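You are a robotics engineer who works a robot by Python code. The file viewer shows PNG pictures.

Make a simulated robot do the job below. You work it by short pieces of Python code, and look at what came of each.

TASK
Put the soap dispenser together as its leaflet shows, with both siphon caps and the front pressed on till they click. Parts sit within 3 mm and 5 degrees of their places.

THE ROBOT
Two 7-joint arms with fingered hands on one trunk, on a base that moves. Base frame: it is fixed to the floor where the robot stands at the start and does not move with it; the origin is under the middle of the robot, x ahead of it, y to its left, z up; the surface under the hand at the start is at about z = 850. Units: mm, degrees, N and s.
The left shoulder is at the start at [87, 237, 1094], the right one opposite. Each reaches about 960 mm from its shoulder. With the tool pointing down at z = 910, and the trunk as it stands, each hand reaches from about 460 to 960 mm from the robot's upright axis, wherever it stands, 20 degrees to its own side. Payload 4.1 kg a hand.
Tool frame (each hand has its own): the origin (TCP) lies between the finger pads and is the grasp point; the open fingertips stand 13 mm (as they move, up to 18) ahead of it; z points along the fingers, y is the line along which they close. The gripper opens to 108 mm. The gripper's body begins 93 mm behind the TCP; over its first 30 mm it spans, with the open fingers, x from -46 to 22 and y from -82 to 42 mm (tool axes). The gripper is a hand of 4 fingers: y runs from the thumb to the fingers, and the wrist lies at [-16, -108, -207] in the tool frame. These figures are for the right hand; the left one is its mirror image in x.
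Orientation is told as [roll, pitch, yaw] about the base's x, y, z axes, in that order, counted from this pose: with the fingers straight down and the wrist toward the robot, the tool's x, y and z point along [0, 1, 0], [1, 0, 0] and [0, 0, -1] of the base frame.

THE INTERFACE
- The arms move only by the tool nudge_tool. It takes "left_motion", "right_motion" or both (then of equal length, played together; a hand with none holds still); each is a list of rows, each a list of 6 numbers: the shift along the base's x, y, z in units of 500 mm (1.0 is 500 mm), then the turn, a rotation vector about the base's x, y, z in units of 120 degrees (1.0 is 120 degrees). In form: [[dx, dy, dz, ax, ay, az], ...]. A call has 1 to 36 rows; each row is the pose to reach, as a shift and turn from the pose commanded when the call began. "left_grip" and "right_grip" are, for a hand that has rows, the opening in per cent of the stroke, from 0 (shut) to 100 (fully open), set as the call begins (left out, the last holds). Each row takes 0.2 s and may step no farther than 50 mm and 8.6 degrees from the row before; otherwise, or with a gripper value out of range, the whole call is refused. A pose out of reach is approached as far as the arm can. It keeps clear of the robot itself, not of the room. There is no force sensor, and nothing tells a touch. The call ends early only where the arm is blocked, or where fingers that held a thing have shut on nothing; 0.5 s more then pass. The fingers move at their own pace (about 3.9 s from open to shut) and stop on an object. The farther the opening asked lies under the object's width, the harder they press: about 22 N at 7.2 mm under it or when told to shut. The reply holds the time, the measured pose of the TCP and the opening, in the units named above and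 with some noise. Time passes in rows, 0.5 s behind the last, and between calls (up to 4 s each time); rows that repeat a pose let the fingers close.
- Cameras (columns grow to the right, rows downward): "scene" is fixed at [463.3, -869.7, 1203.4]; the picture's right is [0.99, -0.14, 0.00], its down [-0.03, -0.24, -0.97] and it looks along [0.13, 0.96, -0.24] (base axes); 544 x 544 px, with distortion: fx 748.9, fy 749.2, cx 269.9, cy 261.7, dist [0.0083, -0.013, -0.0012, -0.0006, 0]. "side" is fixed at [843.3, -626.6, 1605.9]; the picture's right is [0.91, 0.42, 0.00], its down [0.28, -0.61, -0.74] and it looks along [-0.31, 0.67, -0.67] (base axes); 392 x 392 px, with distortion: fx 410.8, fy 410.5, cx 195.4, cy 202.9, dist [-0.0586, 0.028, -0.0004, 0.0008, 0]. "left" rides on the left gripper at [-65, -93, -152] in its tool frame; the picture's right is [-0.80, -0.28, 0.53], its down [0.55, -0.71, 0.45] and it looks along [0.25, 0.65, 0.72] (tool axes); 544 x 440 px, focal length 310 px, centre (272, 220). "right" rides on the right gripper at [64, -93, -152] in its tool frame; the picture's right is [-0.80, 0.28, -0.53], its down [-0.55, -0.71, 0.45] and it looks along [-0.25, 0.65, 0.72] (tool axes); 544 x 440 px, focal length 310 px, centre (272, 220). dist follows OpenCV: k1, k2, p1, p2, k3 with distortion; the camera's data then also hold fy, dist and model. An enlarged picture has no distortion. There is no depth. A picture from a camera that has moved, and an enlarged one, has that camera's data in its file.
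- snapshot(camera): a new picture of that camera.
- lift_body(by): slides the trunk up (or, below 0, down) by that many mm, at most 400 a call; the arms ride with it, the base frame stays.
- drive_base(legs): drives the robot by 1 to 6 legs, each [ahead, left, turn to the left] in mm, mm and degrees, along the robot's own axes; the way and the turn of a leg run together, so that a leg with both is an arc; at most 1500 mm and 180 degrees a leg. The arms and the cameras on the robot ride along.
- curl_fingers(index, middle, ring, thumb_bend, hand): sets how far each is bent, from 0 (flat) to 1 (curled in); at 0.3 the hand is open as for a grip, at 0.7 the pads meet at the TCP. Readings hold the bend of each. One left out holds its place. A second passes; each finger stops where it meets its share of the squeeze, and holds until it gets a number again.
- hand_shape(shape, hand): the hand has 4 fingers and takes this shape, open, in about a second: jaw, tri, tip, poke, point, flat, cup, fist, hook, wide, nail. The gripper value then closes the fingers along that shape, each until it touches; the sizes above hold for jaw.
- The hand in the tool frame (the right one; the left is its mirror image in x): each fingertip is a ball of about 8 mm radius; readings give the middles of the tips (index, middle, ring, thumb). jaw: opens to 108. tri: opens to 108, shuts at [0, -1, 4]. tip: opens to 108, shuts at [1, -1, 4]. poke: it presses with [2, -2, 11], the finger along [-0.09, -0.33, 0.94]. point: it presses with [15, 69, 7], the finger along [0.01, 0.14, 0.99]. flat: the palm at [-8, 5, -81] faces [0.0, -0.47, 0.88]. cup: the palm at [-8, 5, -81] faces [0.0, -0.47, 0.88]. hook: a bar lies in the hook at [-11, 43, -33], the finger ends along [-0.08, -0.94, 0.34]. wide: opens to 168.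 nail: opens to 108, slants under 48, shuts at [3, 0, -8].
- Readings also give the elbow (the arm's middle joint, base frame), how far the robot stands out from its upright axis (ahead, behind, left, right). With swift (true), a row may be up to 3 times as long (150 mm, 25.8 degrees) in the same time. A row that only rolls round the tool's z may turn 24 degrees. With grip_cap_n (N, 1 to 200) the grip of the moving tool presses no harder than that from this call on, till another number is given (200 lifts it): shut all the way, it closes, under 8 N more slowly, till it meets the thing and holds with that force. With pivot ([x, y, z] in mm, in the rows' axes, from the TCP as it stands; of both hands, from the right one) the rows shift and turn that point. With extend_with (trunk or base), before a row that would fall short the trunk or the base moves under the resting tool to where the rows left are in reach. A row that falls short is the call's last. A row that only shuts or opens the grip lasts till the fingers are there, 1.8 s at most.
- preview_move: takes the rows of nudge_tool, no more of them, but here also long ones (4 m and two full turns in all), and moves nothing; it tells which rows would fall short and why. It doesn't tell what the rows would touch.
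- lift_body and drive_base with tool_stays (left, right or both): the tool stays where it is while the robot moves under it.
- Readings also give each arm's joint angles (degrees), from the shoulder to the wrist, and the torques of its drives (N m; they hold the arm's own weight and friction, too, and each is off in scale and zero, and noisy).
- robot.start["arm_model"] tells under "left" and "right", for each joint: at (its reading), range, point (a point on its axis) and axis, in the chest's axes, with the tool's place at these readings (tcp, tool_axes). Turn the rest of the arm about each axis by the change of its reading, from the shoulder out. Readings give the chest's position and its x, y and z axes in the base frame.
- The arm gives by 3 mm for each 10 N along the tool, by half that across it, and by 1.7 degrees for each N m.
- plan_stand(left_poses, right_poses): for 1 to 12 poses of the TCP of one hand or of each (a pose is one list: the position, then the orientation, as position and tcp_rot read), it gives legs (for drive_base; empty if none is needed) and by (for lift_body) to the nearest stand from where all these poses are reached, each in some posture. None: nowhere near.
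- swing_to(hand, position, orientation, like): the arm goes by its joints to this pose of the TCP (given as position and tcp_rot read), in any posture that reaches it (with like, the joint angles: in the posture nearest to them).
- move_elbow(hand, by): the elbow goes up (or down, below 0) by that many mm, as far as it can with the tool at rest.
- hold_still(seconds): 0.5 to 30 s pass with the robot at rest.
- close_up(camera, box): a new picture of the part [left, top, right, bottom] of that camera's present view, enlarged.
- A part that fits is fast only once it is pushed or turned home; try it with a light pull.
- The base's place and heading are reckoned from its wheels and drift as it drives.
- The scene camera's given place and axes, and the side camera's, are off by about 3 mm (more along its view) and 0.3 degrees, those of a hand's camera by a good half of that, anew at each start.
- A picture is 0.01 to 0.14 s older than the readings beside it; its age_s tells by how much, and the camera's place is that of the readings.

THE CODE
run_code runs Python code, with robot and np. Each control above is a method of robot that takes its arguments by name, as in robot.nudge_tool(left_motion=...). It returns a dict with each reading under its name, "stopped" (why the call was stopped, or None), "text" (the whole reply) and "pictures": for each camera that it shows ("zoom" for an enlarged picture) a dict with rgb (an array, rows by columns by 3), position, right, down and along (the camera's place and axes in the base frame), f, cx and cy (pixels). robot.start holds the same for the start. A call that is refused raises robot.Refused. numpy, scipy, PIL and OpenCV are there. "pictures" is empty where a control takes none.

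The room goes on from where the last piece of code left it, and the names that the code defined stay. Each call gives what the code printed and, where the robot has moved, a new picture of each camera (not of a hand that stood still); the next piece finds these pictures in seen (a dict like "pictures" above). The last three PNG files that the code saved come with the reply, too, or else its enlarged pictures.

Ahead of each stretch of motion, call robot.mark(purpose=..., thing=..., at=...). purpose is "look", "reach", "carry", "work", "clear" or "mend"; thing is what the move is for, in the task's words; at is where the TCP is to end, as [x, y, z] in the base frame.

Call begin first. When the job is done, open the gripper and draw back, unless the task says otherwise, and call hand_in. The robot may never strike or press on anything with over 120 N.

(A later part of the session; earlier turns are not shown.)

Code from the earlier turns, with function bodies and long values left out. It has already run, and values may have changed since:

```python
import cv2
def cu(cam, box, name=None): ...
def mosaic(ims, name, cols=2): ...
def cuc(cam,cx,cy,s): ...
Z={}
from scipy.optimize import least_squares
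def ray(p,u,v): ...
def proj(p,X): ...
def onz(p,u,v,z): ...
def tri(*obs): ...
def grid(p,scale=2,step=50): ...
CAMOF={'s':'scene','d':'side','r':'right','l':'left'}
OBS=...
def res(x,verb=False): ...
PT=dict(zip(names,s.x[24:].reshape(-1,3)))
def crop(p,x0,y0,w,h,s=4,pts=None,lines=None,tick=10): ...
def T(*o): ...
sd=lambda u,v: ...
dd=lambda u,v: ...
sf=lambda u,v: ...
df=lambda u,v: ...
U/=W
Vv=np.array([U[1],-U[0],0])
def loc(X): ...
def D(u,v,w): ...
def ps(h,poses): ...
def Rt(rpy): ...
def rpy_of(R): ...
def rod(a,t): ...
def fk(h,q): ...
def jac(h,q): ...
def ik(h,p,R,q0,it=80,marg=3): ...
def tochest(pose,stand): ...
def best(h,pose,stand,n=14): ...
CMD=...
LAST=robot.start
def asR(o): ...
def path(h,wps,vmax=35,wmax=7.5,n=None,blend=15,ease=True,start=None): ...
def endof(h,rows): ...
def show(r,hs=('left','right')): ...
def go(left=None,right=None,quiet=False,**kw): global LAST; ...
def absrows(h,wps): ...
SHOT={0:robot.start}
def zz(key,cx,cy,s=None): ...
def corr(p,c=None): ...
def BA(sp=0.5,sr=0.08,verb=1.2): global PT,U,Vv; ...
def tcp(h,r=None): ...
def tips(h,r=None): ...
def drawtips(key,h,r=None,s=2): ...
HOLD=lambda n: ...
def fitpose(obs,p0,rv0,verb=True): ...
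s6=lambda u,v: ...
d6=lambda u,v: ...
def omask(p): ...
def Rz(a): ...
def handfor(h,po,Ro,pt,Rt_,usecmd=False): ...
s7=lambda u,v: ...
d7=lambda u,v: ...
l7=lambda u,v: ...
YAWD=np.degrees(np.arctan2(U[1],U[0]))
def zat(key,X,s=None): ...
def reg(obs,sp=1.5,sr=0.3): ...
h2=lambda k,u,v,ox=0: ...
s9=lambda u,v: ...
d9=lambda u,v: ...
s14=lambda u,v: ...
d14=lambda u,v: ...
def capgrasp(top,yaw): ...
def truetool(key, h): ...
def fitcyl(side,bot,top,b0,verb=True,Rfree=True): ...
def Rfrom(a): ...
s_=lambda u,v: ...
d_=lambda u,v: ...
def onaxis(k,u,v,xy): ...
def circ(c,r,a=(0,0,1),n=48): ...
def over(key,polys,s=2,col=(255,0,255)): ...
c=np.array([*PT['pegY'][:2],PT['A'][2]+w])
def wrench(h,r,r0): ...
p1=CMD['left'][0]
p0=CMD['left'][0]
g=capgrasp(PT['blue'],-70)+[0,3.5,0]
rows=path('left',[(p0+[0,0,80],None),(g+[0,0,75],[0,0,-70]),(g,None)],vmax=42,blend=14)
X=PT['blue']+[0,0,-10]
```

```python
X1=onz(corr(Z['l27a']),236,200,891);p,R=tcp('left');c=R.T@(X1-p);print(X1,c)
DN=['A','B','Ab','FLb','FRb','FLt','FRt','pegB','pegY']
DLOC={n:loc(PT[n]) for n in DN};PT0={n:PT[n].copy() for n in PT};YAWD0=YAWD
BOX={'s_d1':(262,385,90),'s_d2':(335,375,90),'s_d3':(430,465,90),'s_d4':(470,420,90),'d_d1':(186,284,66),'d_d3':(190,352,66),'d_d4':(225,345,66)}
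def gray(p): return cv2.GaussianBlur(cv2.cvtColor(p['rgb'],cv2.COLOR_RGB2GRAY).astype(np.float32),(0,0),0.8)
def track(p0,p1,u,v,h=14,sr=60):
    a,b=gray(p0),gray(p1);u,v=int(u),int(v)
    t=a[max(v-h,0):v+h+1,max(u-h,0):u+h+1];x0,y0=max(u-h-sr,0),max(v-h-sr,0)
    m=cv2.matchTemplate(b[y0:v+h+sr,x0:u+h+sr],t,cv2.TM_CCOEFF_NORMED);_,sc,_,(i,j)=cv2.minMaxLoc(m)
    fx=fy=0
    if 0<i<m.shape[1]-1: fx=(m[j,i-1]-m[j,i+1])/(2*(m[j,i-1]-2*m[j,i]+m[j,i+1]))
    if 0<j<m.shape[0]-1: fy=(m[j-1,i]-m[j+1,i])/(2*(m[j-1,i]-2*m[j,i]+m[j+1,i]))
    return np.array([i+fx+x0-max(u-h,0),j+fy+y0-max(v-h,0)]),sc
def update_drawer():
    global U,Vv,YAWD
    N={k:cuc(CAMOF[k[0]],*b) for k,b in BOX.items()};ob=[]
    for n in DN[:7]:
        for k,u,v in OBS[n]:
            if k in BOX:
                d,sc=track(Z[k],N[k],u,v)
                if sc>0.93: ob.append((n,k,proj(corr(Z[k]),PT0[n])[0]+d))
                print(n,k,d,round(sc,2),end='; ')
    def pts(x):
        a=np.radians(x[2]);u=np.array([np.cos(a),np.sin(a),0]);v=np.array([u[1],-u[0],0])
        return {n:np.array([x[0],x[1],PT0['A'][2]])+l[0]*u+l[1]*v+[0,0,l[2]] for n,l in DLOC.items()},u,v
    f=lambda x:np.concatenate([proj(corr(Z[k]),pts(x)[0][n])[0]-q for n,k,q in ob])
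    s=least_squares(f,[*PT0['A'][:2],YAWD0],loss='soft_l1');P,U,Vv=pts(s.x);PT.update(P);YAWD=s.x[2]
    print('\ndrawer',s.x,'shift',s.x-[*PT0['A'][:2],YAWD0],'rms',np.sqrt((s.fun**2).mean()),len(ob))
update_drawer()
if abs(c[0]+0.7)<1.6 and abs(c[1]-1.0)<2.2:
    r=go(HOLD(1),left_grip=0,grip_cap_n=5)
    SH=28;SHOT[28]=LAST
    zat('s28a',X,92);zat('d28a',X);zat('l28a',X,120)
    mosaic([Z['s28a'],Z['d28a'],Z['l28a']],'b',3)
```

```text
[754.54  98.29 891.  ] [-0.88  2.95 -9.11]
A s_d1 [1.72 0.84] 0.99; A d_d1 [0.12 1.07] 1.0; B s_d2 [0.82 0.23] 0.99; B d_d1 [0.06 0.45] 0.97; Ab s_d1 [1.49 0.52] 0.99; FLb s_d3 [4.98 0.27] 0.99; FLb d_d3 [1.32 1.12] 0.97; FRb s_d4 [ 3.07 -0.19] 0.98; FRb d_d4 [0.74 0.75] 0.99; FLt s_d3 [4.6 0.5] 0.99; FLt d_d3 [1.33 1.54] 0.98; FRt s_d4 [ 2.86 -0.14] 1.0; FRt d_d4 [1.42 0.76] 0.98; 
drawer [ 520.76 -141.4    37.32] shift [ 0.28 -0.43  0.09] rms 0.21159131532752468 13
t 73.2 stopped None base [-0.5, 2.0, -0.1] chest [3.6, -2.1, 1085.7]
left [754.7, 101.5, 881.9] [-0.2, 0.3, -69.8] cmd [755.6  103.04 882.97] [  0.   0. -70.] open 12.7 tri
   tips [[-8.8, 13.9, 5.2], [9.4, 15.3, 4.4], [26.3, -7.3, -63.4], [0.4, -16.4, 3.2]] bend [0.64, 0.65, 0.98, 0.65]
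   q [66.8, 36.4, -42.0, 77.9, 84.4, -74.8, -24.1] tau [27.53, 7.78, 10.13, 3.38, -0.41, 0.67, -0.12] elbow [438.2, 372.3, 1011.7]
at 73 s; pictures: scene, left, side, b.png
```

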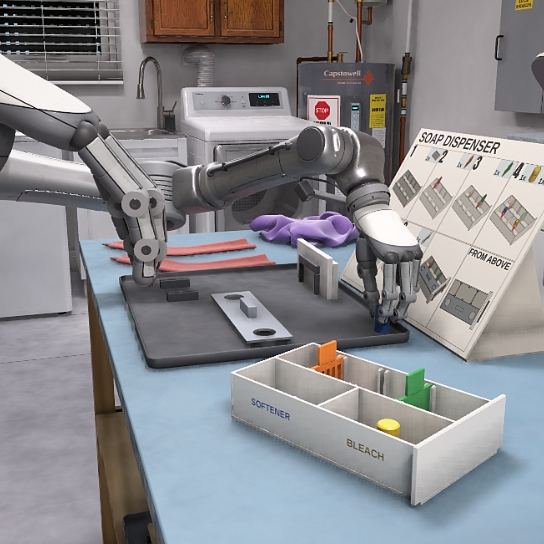

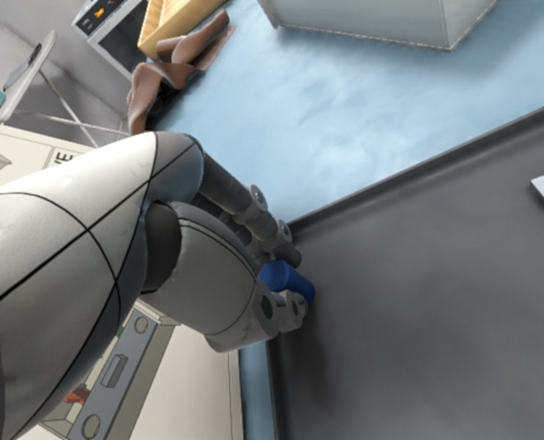

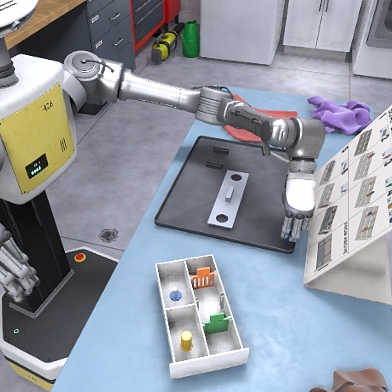

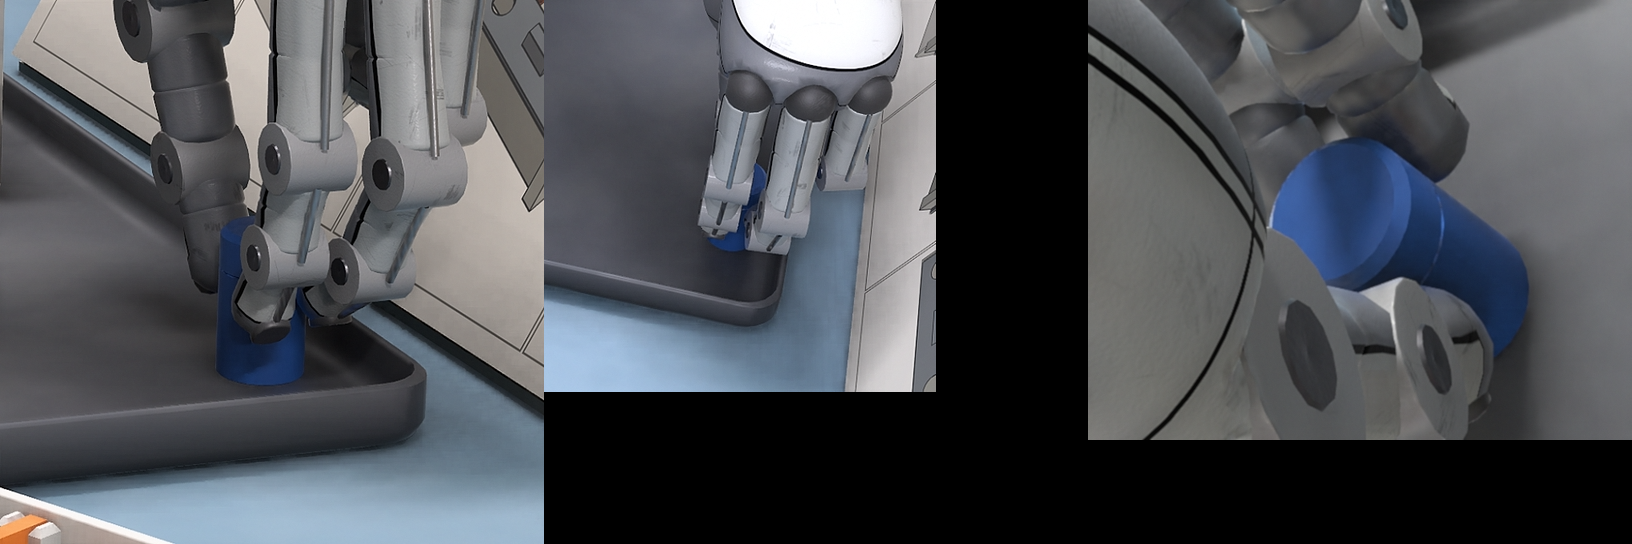

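```python
YP=YAWD-90
pt=np.array([*PT['pegB'][:2],915])+[1.0,0.8,0]
robot.mark(purpose='carry',thing='blue siphon cap',at=[float(pt[0]),float(pt[1]),887])
p0=CMD['left'][0]
rows=path('left',[(p0+[-3,-3,88],None),(pt+[2,3,60],[0,0,YP]),(pt,None)],vmax=38,blend=14)
print((np.array(rows)[:,:3]*500+p0).round())
r=go(rows)
SH=29;SHOT[29]=LAST
X=PT['pegB']+[0,0,18]
zat('s29a',X,100);zat('d29a',X+[0,0,-10]);zat('r29a',X);zat('l29a',X,120);zz('r29b',80,125)
mosaic([grid(Z['s29a'])[:900,200:950],grid(Z['d29a'],3)[100:1000,250:1000]],'a',2);mosaic([grid(Z['l29a'])],'b',1);mosaic([grid(Z['r29a'])[:,200:900],grid(Z['r29b'])[:,:700]],'c',2)
```

```text
[[ 755.  103.  895.]
 [ 754.  102.  920.]
 [ 753.  100.  955.]
 [ 742.   83.  971.]
 [ 724.   54.  972.]
 [ 705.   24.  972.]
 [ 686.   -6.  973.]
 [ 668.  -35.  973.]
 [ 649.  -65.  973.]
 [ 630.  -95.  974.]
 [ 612. -125.  974.]
 [ 594. -153.  973.]
 [ 586. -166.  952.]
 [ 585. -167.  927.]
 [ 584. -168.  915.]]
t 76.7 stopped None base [-0.5, 2.0, -0.1] chest [3.1, -2.2, 1085.0]
left [581.7, -167.5, 915.6] [-0.2, 0.3, -52.8] cmd [ 584.24 -167.98  915.  ] [  0.     0.   -52.68] open 11.2 tri
   tips [[-9.3, 14.0, 4.3], [10.0, 14.4, 3.7], [27.0, -5.2, -69.3], [0.4, -14.3, 4.6]] bend [0.65, 0.65, 1.0, 0.66]
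   q [73.7, 18.8, -57.8, 105.1, 54.2, -78.8, 40.9] tau [23.27, 3.77, 11.53, 1.79, -1.09, 0.72, -0.21] elbow [466.4, 245.1, 1009.5]
at 77 s; pictures: scene, left, side, a.png, b.png, c.png
```

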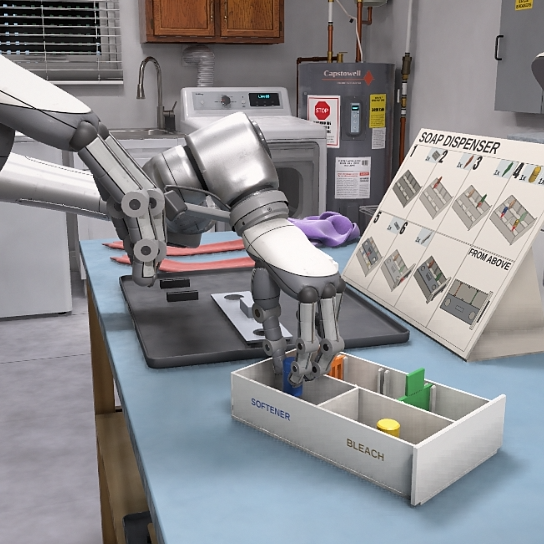

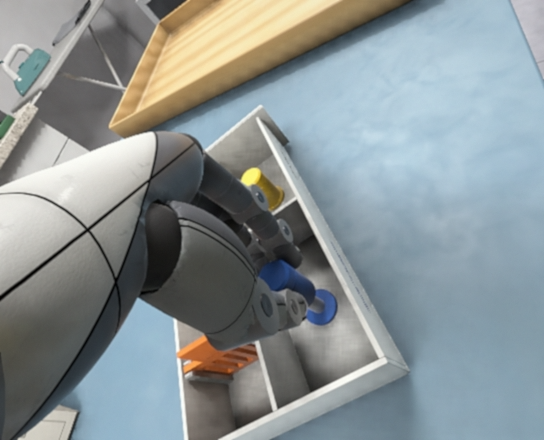

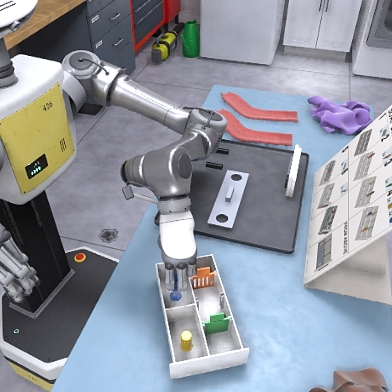

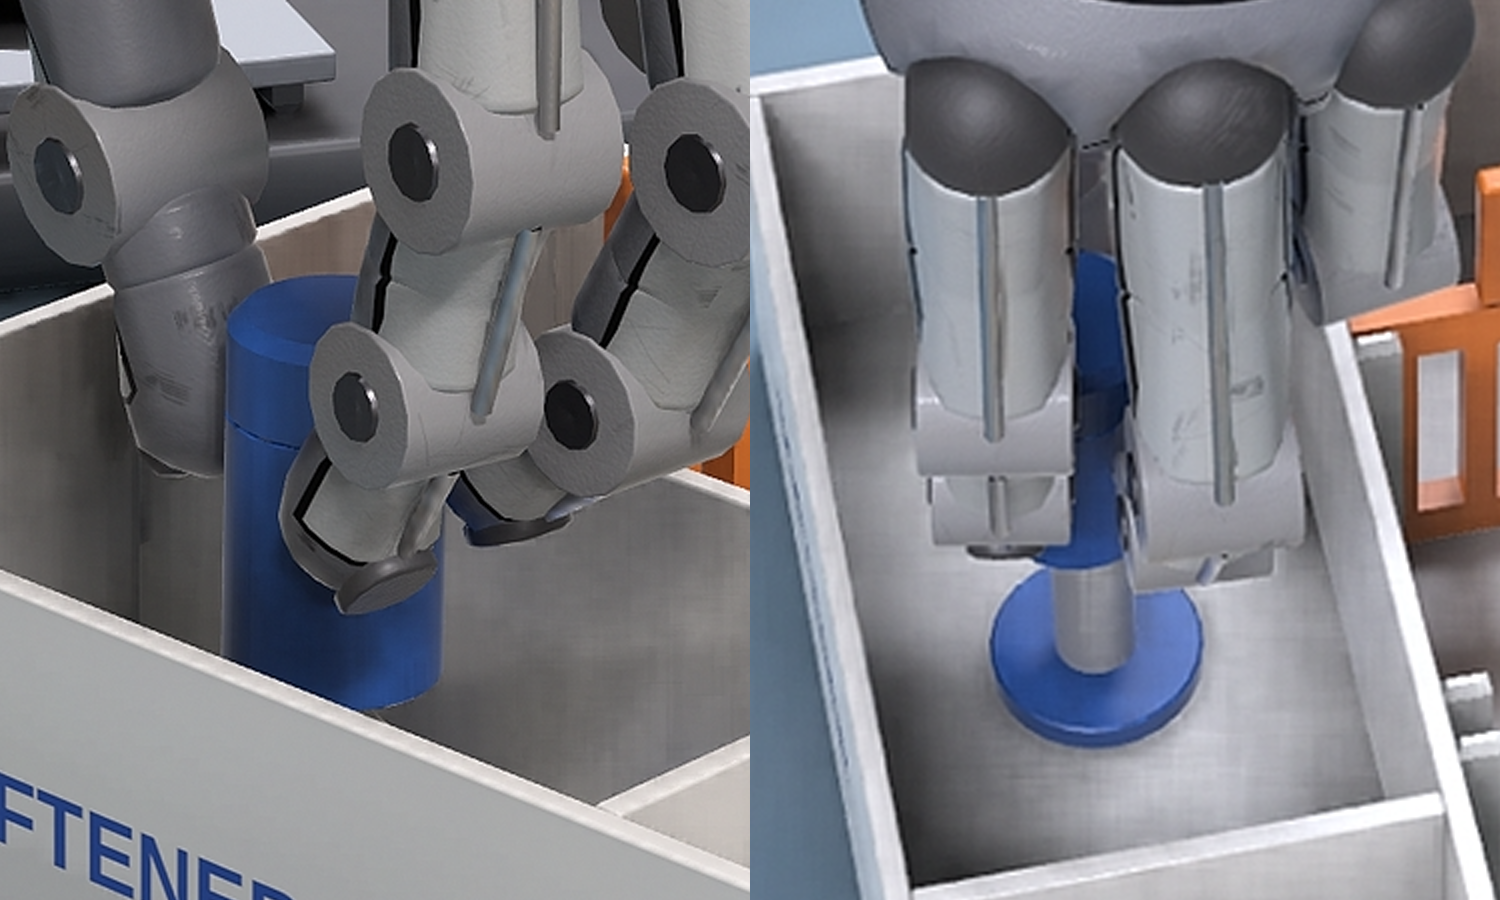

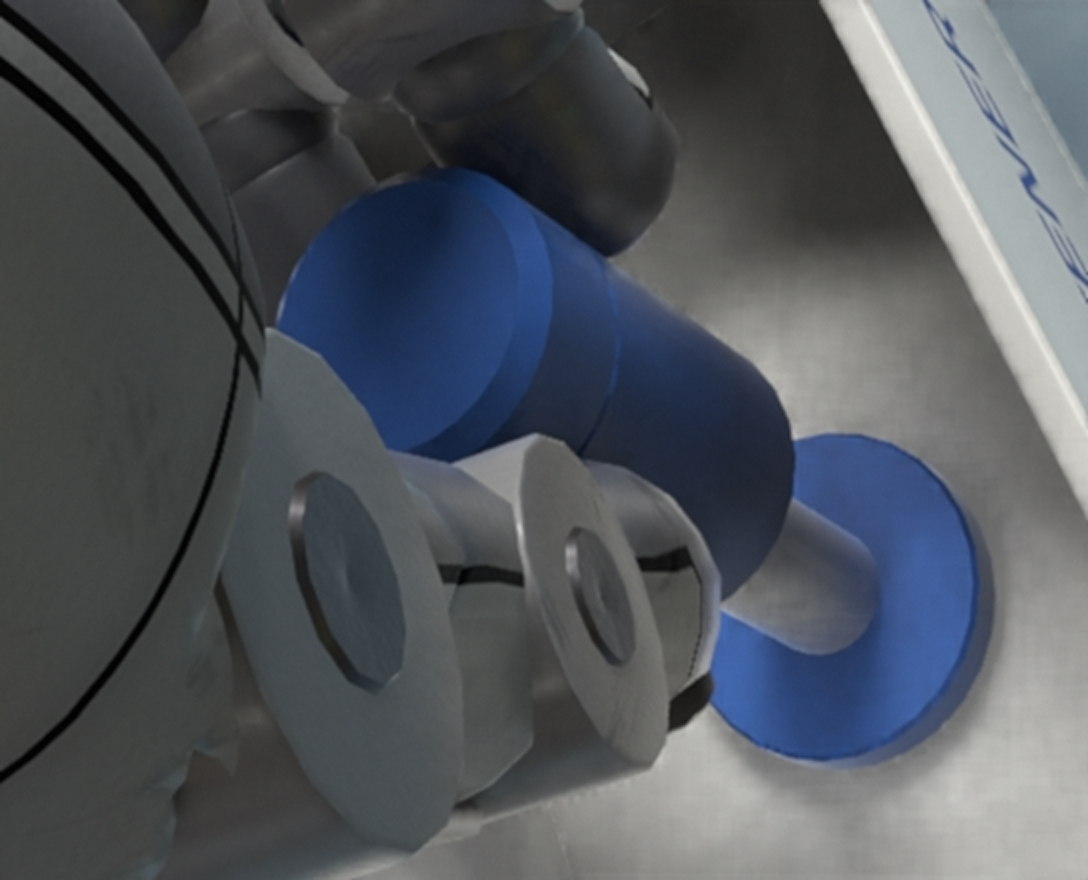

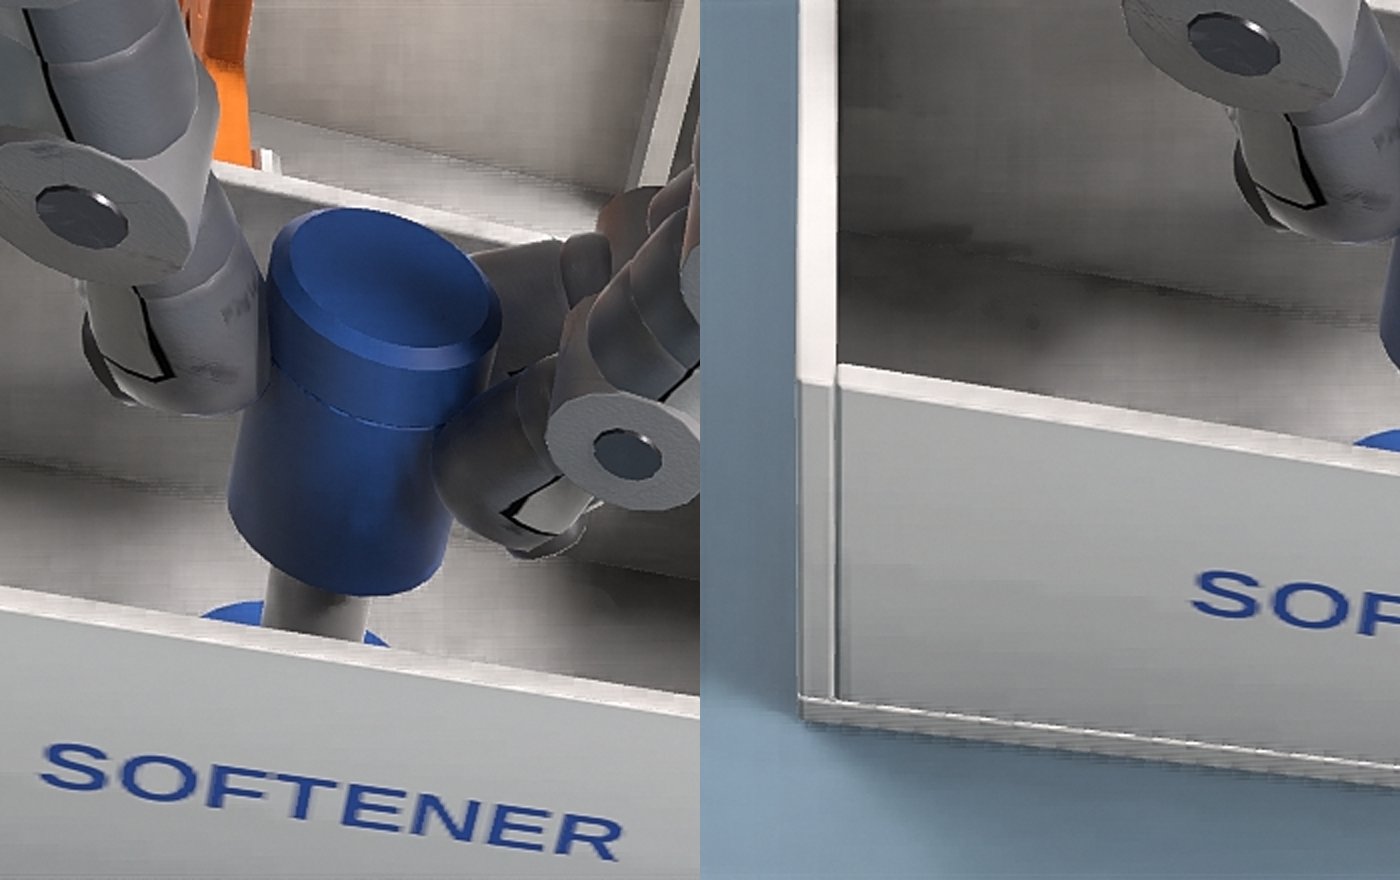

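```python
s_=lambda u,v:('s29a',(u+200)/2-.25,v/2-.25)
d_=lambda u,v:('d29a',(u-750+250)/3-.33,(v+100)/3-.33)
r_=lambda u,v:h2('r29a',u+200,v)
reg([('A',*h2('r29b',798,382,700)),('Ab',*h2('r29b',800,721,700))],sp=0.7,sr=0.12)
RC=10.35
side=[s_(227,330),s_(224,480),s_(221,650),s_(446,530),s_(441,670)]+[r_(*q) for q in [(229,490),(242,418),(490,370),(451,535),(445,562)]]
bot=[s_(380,709),s_(420,698),d_(1085,570),d_(1045,564)]+[r_(*q) for q in [(375,596),(290,576),(240,535)]]
top=[r_(389,277)]
b,a=fitcyl(side,bot,top,[583,-168,889])
# peg's sides in the right camera, as a check
for q in [(266,590),(368,610)]:
    o,d=ray(corr(Z['r29a']),*r_(*q)[1:]);n=np.cross(d,[0,0,1]);print((o-PT['pegB'])@n/np.linalg.norm(n))
print(loc(PT['pegB']))
```

```text
reg right 29 [-0.11  0.2  -0.09 -0.04 -0.02 -0.05] res [-0.1 -0.2  0.1  0.4]
bottom [ 582.04 -170.11  889.39] [ 31.33  59.98 -13.45] tilt u,v [0.08 0.65] R 10.395896744129015 res [ 0.01  0.1   0.16  0.02 -0.18 -0.02 -0.04  0.02  0.09  0.14  0.22  0.25  0.06 -0.22 -0.32 -0.19  0.02  0.08 -0.04  0.05  0.02]
-4.928610233218985
4.951022471407889
[ 33.09  59.66 -19.97]
at 77 s; pictures: none, as the robot has not moved
```

```python
dl=PT['pegB']+[0,0,1.5]-b;print(dl)
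r=go(path('left',[(CMD['left'][0]+dl*[0.8,0.8,1],None)],n=2))
SH=30;SHOT[30]=LAST
zat('s30a',X,100);zat('d30a',X+[0,0,-10]);zat('r30a',X);zat('l30a',X,120);zz('r30b',80,125)
mosaic([grid(Z['s30a'])[:900,200:950],grid(Z['d30a'],3)[100:1000,250:1000]],'a',2);mosaic([grid(Z['r30a'])[:,200:900],grid(Z['r30b'])[:,:700]],'c',2)
```

```text
[ 1.2   1.32 -5.02]
t 77.6 stopped None base [-0.5, 2.0, -0.1] chest [3.1, -2.2, 1085.0]
left [583.3, -166.0, 909.1] [-0.2, 0.3, -52.8] cmd [ 585.21 -166.93  909.98] [  0.     0.   -52.68] open 13.0 tri
   tips [[-9.3, 14.0, 4.3], [10.0, 14.4, 3.7], [27.0, -5.0, -69.8], [0.3, -15.6, 2.9]] bend [0.65, 0.65, 1.0, 0.65]
   q [73.2, 18.9, -58.1, 105.0, 53.8, -78.4, 40.7] tau [23.27, 3.69, 11.38, 2.33, -1.23, 0.64, -0.15] elbow [460.8, 248.4, 1006.2]
at 78 s; pictures: scene, left, side, a.png, c.png
```

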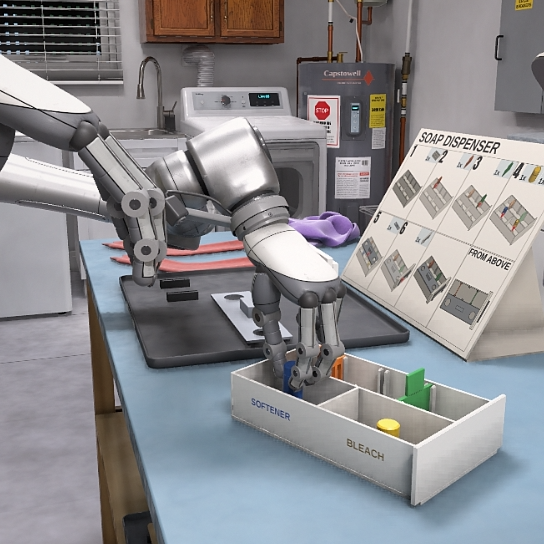

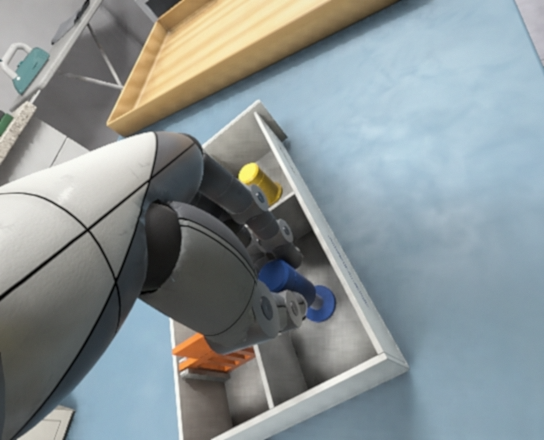

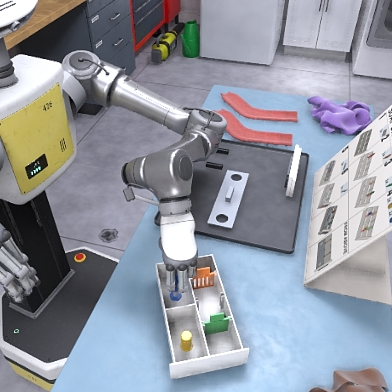

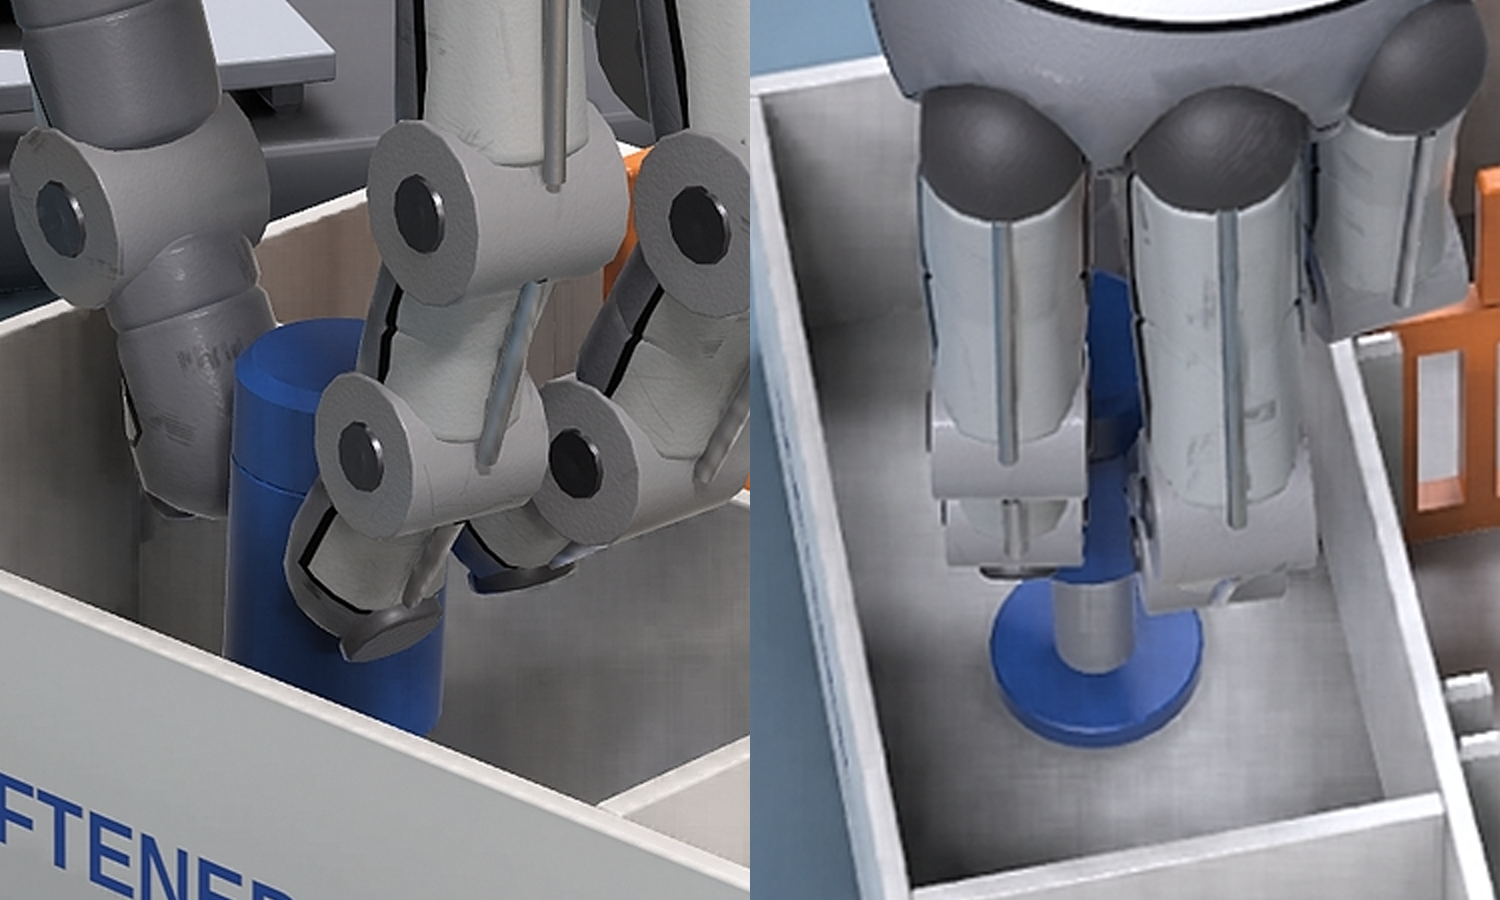

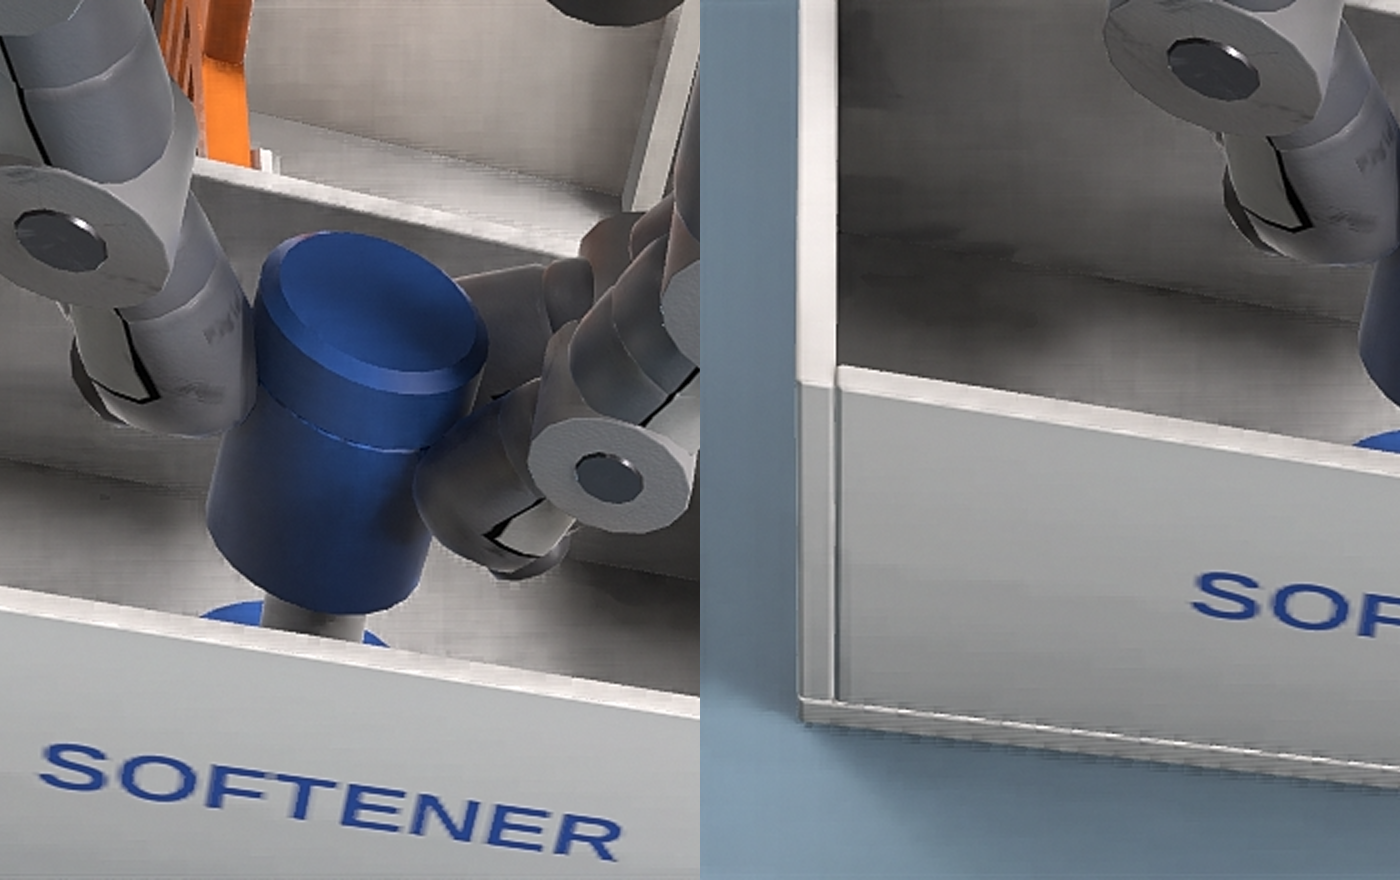

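```python
s_=lambda u,v:('s30a',(u+200)/2-.25,v/2-.25)
d_=lambda u,v:('d30a',(u-750+250)/3-.33,(v+100)/3-.33)
r_=lambda u,v:h2('r30a',u+200,v)
reg([('A',*h2('r30b',798,383,700)),('Ab',*h2('r30b',800,722,700))],sp=0.7,sr=0.12)
side=[s_(234,380),s_(229,520),s_(225,650),s_(446,590),s_(442,705)]+[r_(*q) for q in [(207,508),(222,440),(475,395),(430,552),(422,582)]]
bot=[s_(430,735),d_(1097,585),d_(1057,579)]+[r_(*q) for q in [(352,614),(267,593),(218,553)]]
top=[r_(376,300)]
b,a=fitcyl(side,bot,top,[583,-168,884])
dl=PT['pegB']-b;dl[2]=0;print(dl)
if np.linalg.norm(dl)<1.5:
    pt,Rn=handfor('left',b,Rfrom(a),b+dl,np.eye(3),usecmd=True)
    down=(b[2]-PT['A'][2])+42.5
    r=go(path('left',[(pt+[0,0,-1],Rn),(pt+[0,0,-down],None)],vmax=4.5,blend=0))
    SH=31;SHOT[31]=LAST
    X=PT['pegB']+[0,0,0]
    zat('s31a',X,100);zat('d31a',X);zat('r31a',X);zat('l31a',X,120)
    cB=np.array([*PT['pegB'][:2],PT['A'][2]-7.5]);polB=[circ(cB,8.8),circ(cB-[0,0,1.5],10.3)]
    mosaic([over('s31a',polB,4)[600:1100,800:1344],Z['d31a'],Z['l31a'],Z['r31a']],'b',2)
    print(wrench('left',SHOT[31],SHOT[30]))
```

```text
reg right 30 [-0.1   0.21 -0.08 -0.04 -0.02 -0.05] res [-0.1 -0.2  0.1  0.3]
bottom [ 582.44 -168.06  884.45] [ 32.88  58.59 -18.39] tilt u,v [0.   2.17] R 10.425453726330394 res [-0.02  0.   -0.03 -0.18 -0.11  0.03  0.01  0.13  0.09  0.14  0.24  0.11 -0.13 -0.27 -0.07  0.17  0.06 -0.06  0.03  0.04]
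[ 0.81 -0.73  0.  ]
t 79.7 stopped None base [-0.5, 2.0, -0.1] chest [2.6, -2.1, 1085.1]
left [584.6, -166.0, 887.0] [-0.1, -1.9, -52.8] cmd [ 585.43 -166.88  885.89] [  0.    -2.17 -52.68] open 12.9 tri
   tips [[-9.3, 14.0, 4.3], [10.0, 14.4, 3.7], [27.2, -5.4, -66.5], [-0.8, -16.1, 2.9]] bend [0.65, 0.65, 1.0, 0.65]
   q [69.9, 19.1, -59.7, 105.8, 49.4, -75.4, 40.7] tau [22.44, 2.92, 9.99, 1.94, -0.92, 0.25, -0.21] elbow [455.6, 256.0, 982.4]
[-0.21  0.49 -2.57]
at 80 s; pictures: scene, left, side, b.png
```

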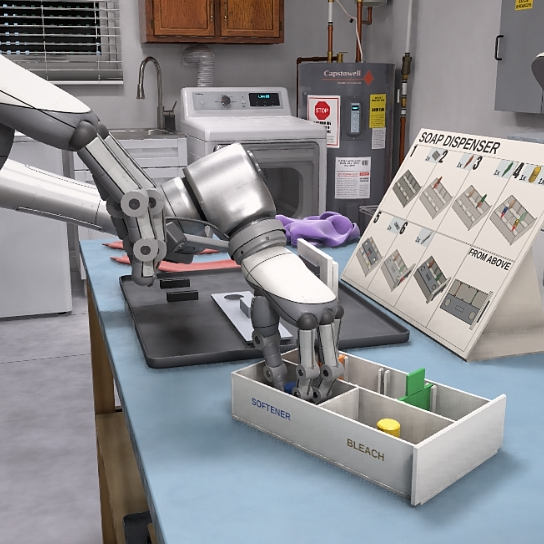

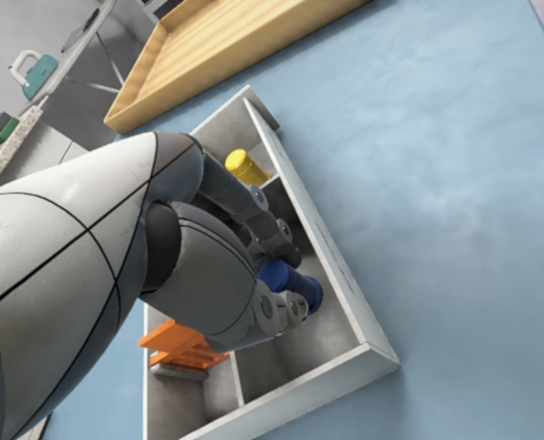

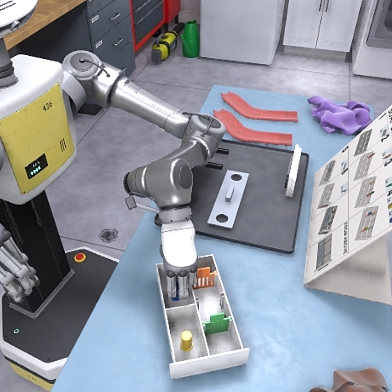

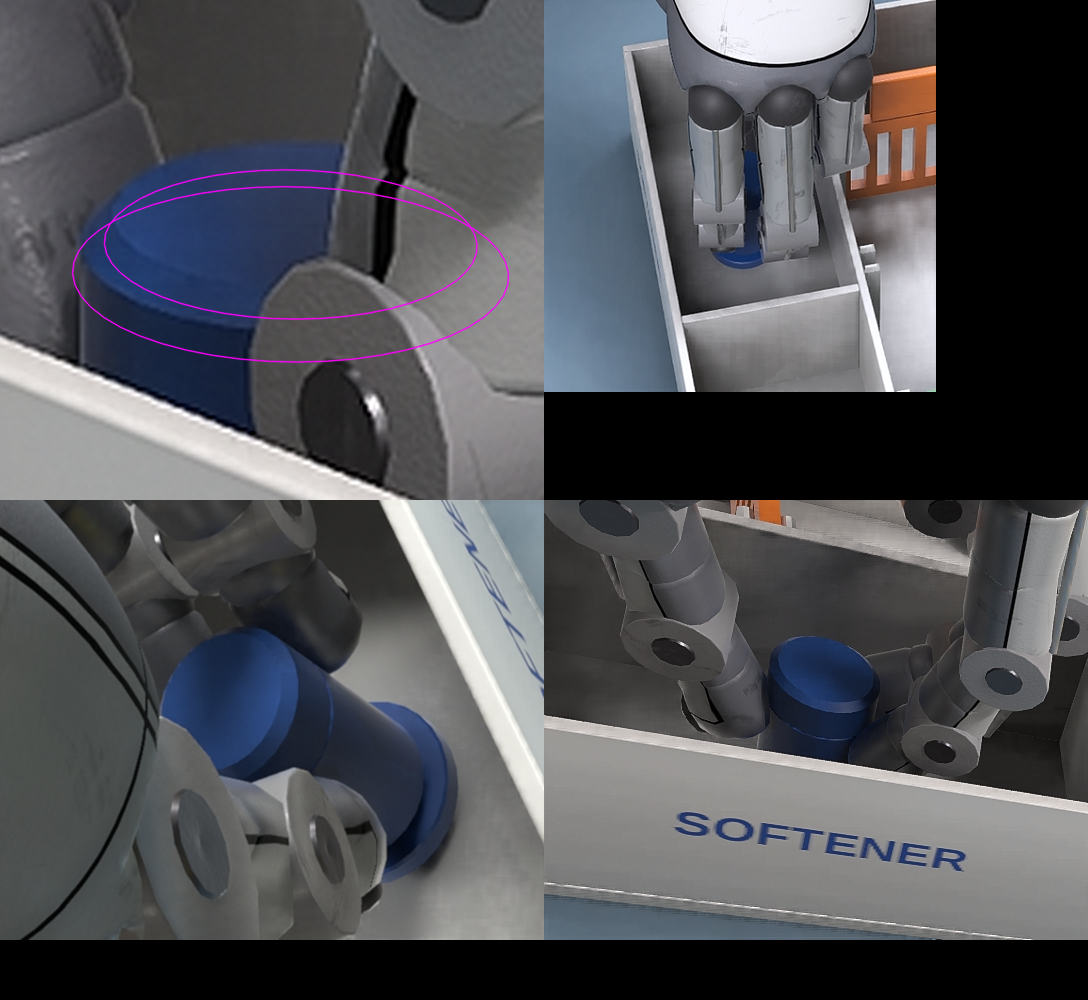

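```python
p0=CMD['left'][0]
robot.mark(purpose='work',thing='blue siphon cap',at=[float(x) for x in p0+[0,0,-4]])
r=go(path('left',[(p0+[0,-0.5,-11],None)],n=6,ease=False),left_grip=0,grip_cap_n=16)
SH=32;SHOT[32]=LAST
print(wrench('left',SHOT[32],SHOT[30]))
zat('s32a',X,100);zat('r32a',X);zat('l32a',X,120)
mosaic([over('s32a',polB,4)[600:1100,800:1344],Z['l32a'],Z['r32a']],'b',3)
```

```text
t 81.4 stopped None base [-0.5, 2.0, -0.1] chest [0.4, -0.7, 1084.6]
left [583.5, -166.6, 881.8] [0.1, -2.6, -52.8] cmd [ 585.43 -167.38  874.89] [  0.    -2.17 -52.68] open 12.4 tri
   tips [[-10.0, 13.3, 3.8], [9.4, 13.0, 3.2], [27.1, -5.6, -70.7], [0.6, -15.4, 3.4]] bend [0.66, 0.67, 1.0, 0.65]
   q [69.3, 18.9, -60.0, 105.7, 48.4, -74.8, 40.7] tau [15.16, 2.12, 3.14, -0.1, 0.84, -0.74, -0.27] elbow [456.1, 256.7, 978.4]
[  0.48  -2.16 -18.14]
at 81 s; pictures: scene, left, side, b.png
```

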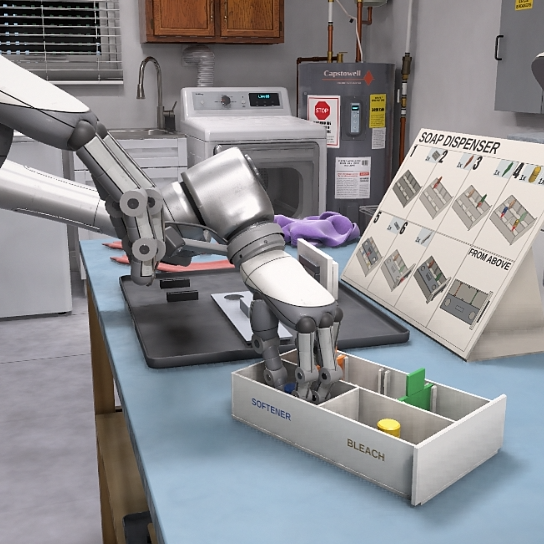

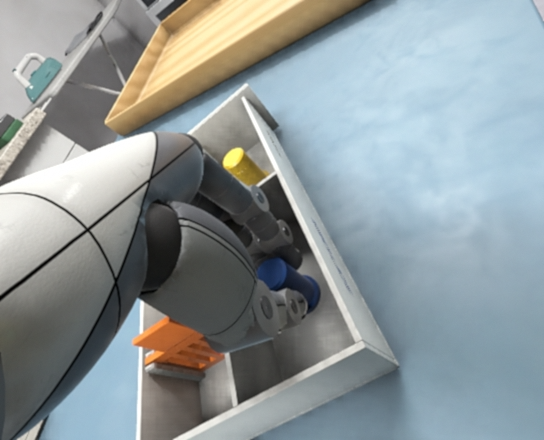

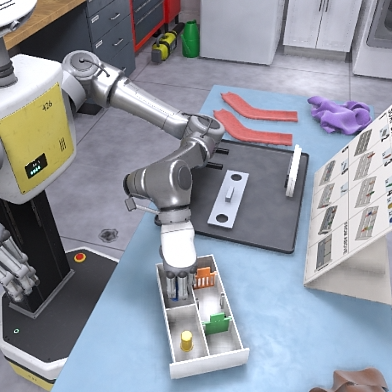

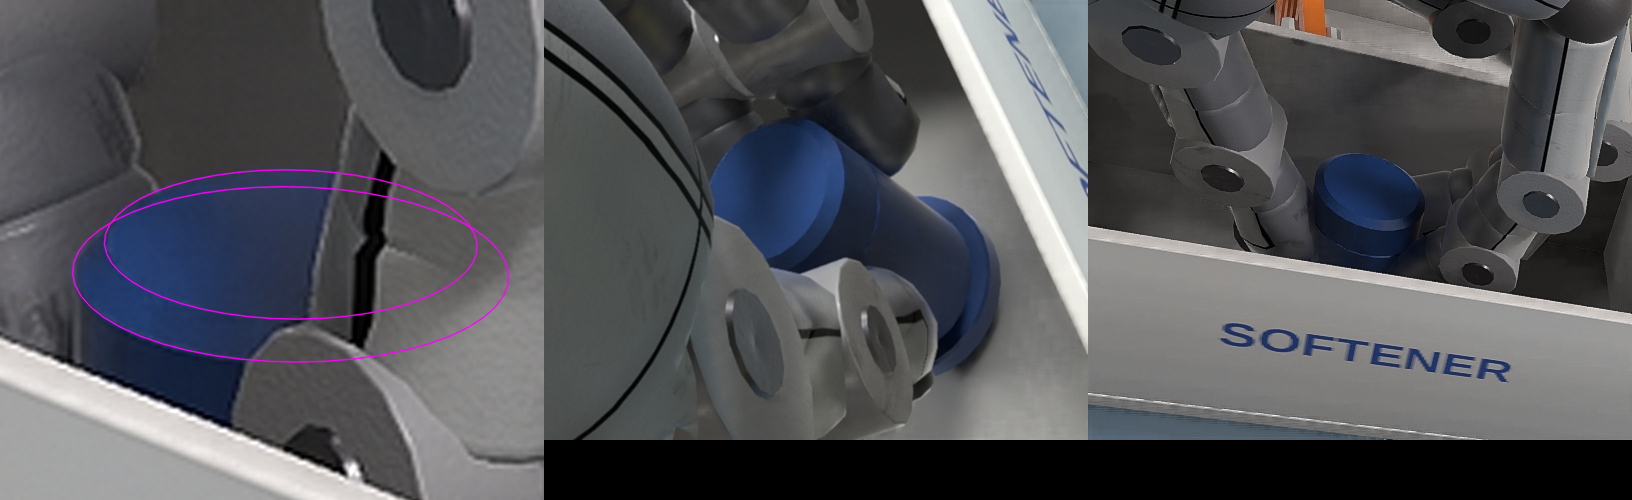

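```python
p1=CMD['left'][0]
robot.mark(purpose='work',thing='blue siphon cap',at=[float(p1[0]),float(p1[1]),887])
r=go(path('left',[([p1[0],p1[1],887],None)],n=4,ease=False),left_grip=0,grip_cap_n=6)
SH=33;SHOT[33]=LAST
print(wrench('left',SHOT[33],SHOT[30]))
zat('s33a',X,100);zat('r33a',X);zat('l33a',X,120)
mosaic([over('s33a',polB,4)[600:1100,800:1344],Z['l33a'],Z['s32a'],Z['s33a']],'b',2)
```

```text
t 82.7 stopped None base [-0.5, 2.0, -0.1] chest [2.9, -2.1, 1085.6]
left [584.3, -166.3, 883.6] [0.0, -2.1, -52.7] cmd [ 585.43 -167.38  887.  ] [  0.    -2.17 -52.68] open 12.1 tri
   tips [[-10.0, 12.8, 4.1], [9.1, 14.6, 4.6], [27.1, -5.6, -70.7], [0.6, -15.4, 3.4]] bend [0.65, 0.65, 1.0, 0.65]
   q [69.8, 19.0, -59.7, 105.8, 49.1, -75.5, 40.7] tau [23.86, 3.05, 11.95, 3.29, -1.45, 0.99, -0.08] elbow [455.0, 254.4, 979.4]
[-0.23 -0.86  1.89]
at 83 s; pictures: scene, side, b.png
```

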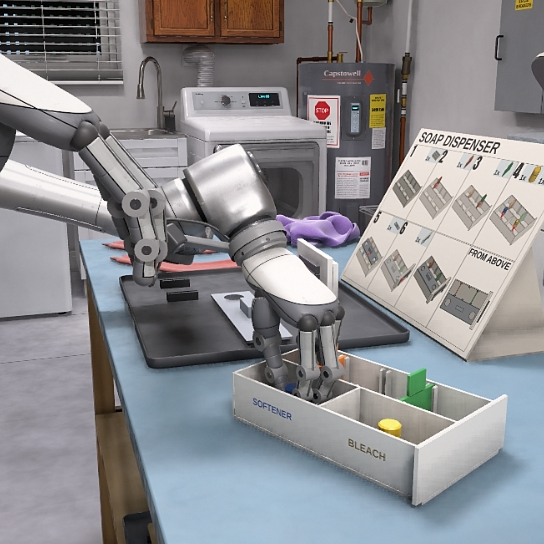

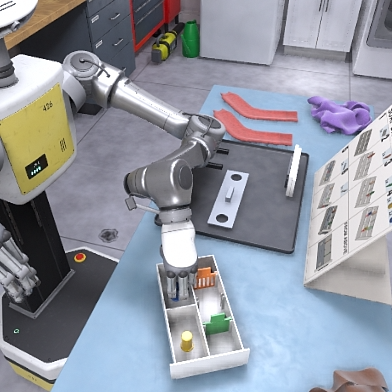

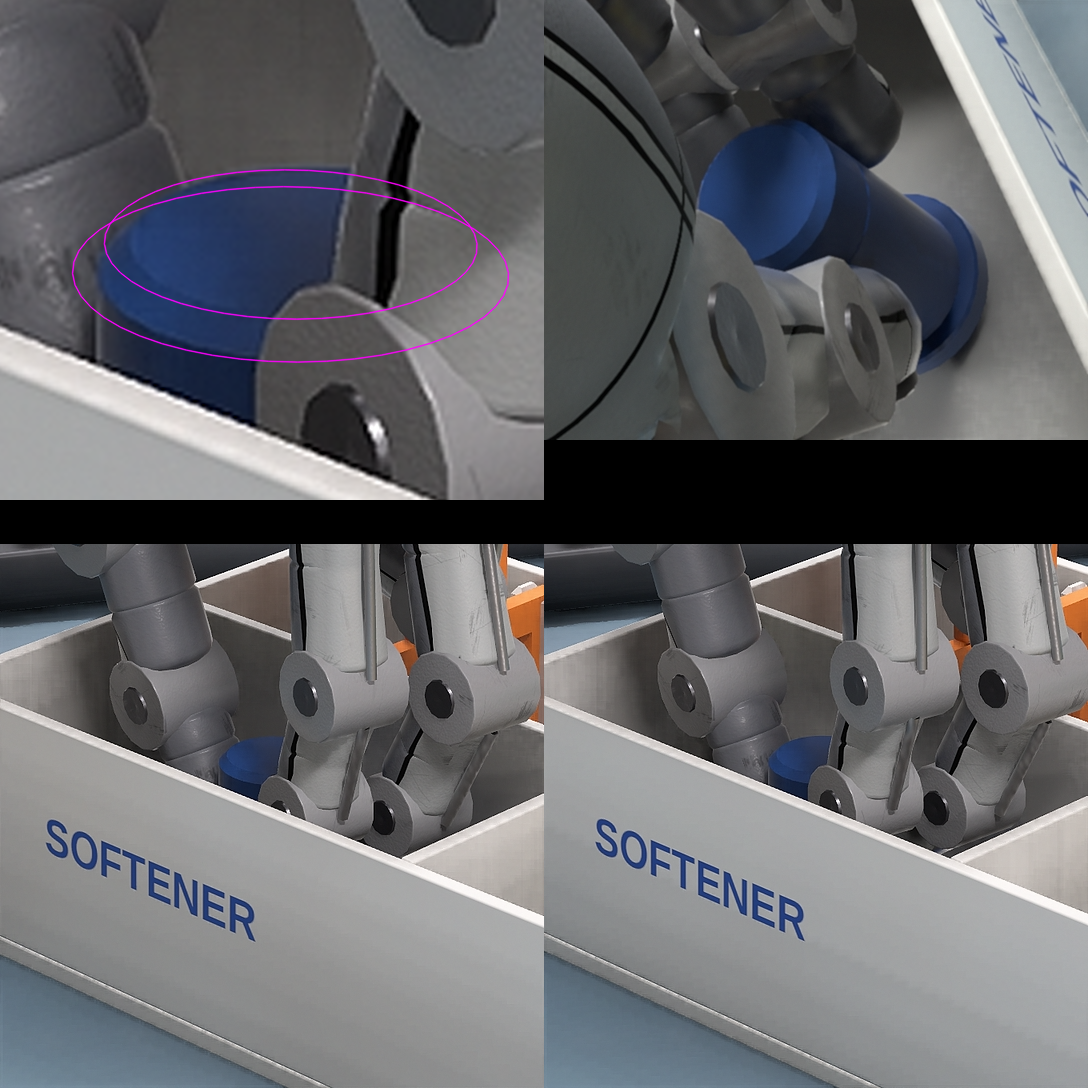

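```python
for k in [1,7,14]:
    p=dict(SHOT[k]['pictures']['left']);p['cam']='left';p['shot']=k;Z['lfull%d'%k]=p
gb=T(('lfull7',408,132),('d_base',40,251));print(gb)
zb=gb[0][2]
for q in [(362,176),(395,127),(412,120)]: print('l7',onz(corr(Z['lfull7']),*q,zb))
for q in [(455,193),(480,135),(543,108)]: print('l1',onz(corr(Z['lfull1']),*q,zb))
for q in [(0,285),(120,340),(143,333),(0,175),(275,90),(198,62),(160,68)]: print('side',onz(corr(Z['d_base']),*q,zb))
p=dict(SHOT[1]['pictures']['right']);p['cam']='right';p['shot']=1;Z['rfull1']=p
print('edge',onz(corr(p),0,222,851),onz(corr(p),428,375,851))
mosaic([grid(Z['lfull7']),grid(Z['rfull1'])],'a',2)
print(LAST['stands out'],LAST['trunk travel left (down, up)'])
```

```text
Traceback (most recent call last):
  File "code63", line 3, in <module>
    p=dict(SHOT[k]['pictures']['left']);p['cam']='left';p['shot']=k;Z['lfull%d'%k]=p
           ~~~~~~~~~~~~~~~~~~~^^^^^^^^
KeyError: 'left'
at 83 s; pictures: none, as the robot has not moved
```

```python
import os,glob
print(SHOT[7]['pictures'].keys())
fs=sorted(os.listdir('.'));print(len(fs));print([f for f in fs if 'zoom' not in f][:200])
```

```text
dict_keys([])
10
['.link', '.mark', '.new', '.shown', 'a.png', 'b.png', 'c.png', 'now.json', 'pics', 'printed.txt']
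at 83 s; pictures: none, as the robot has not moved
```

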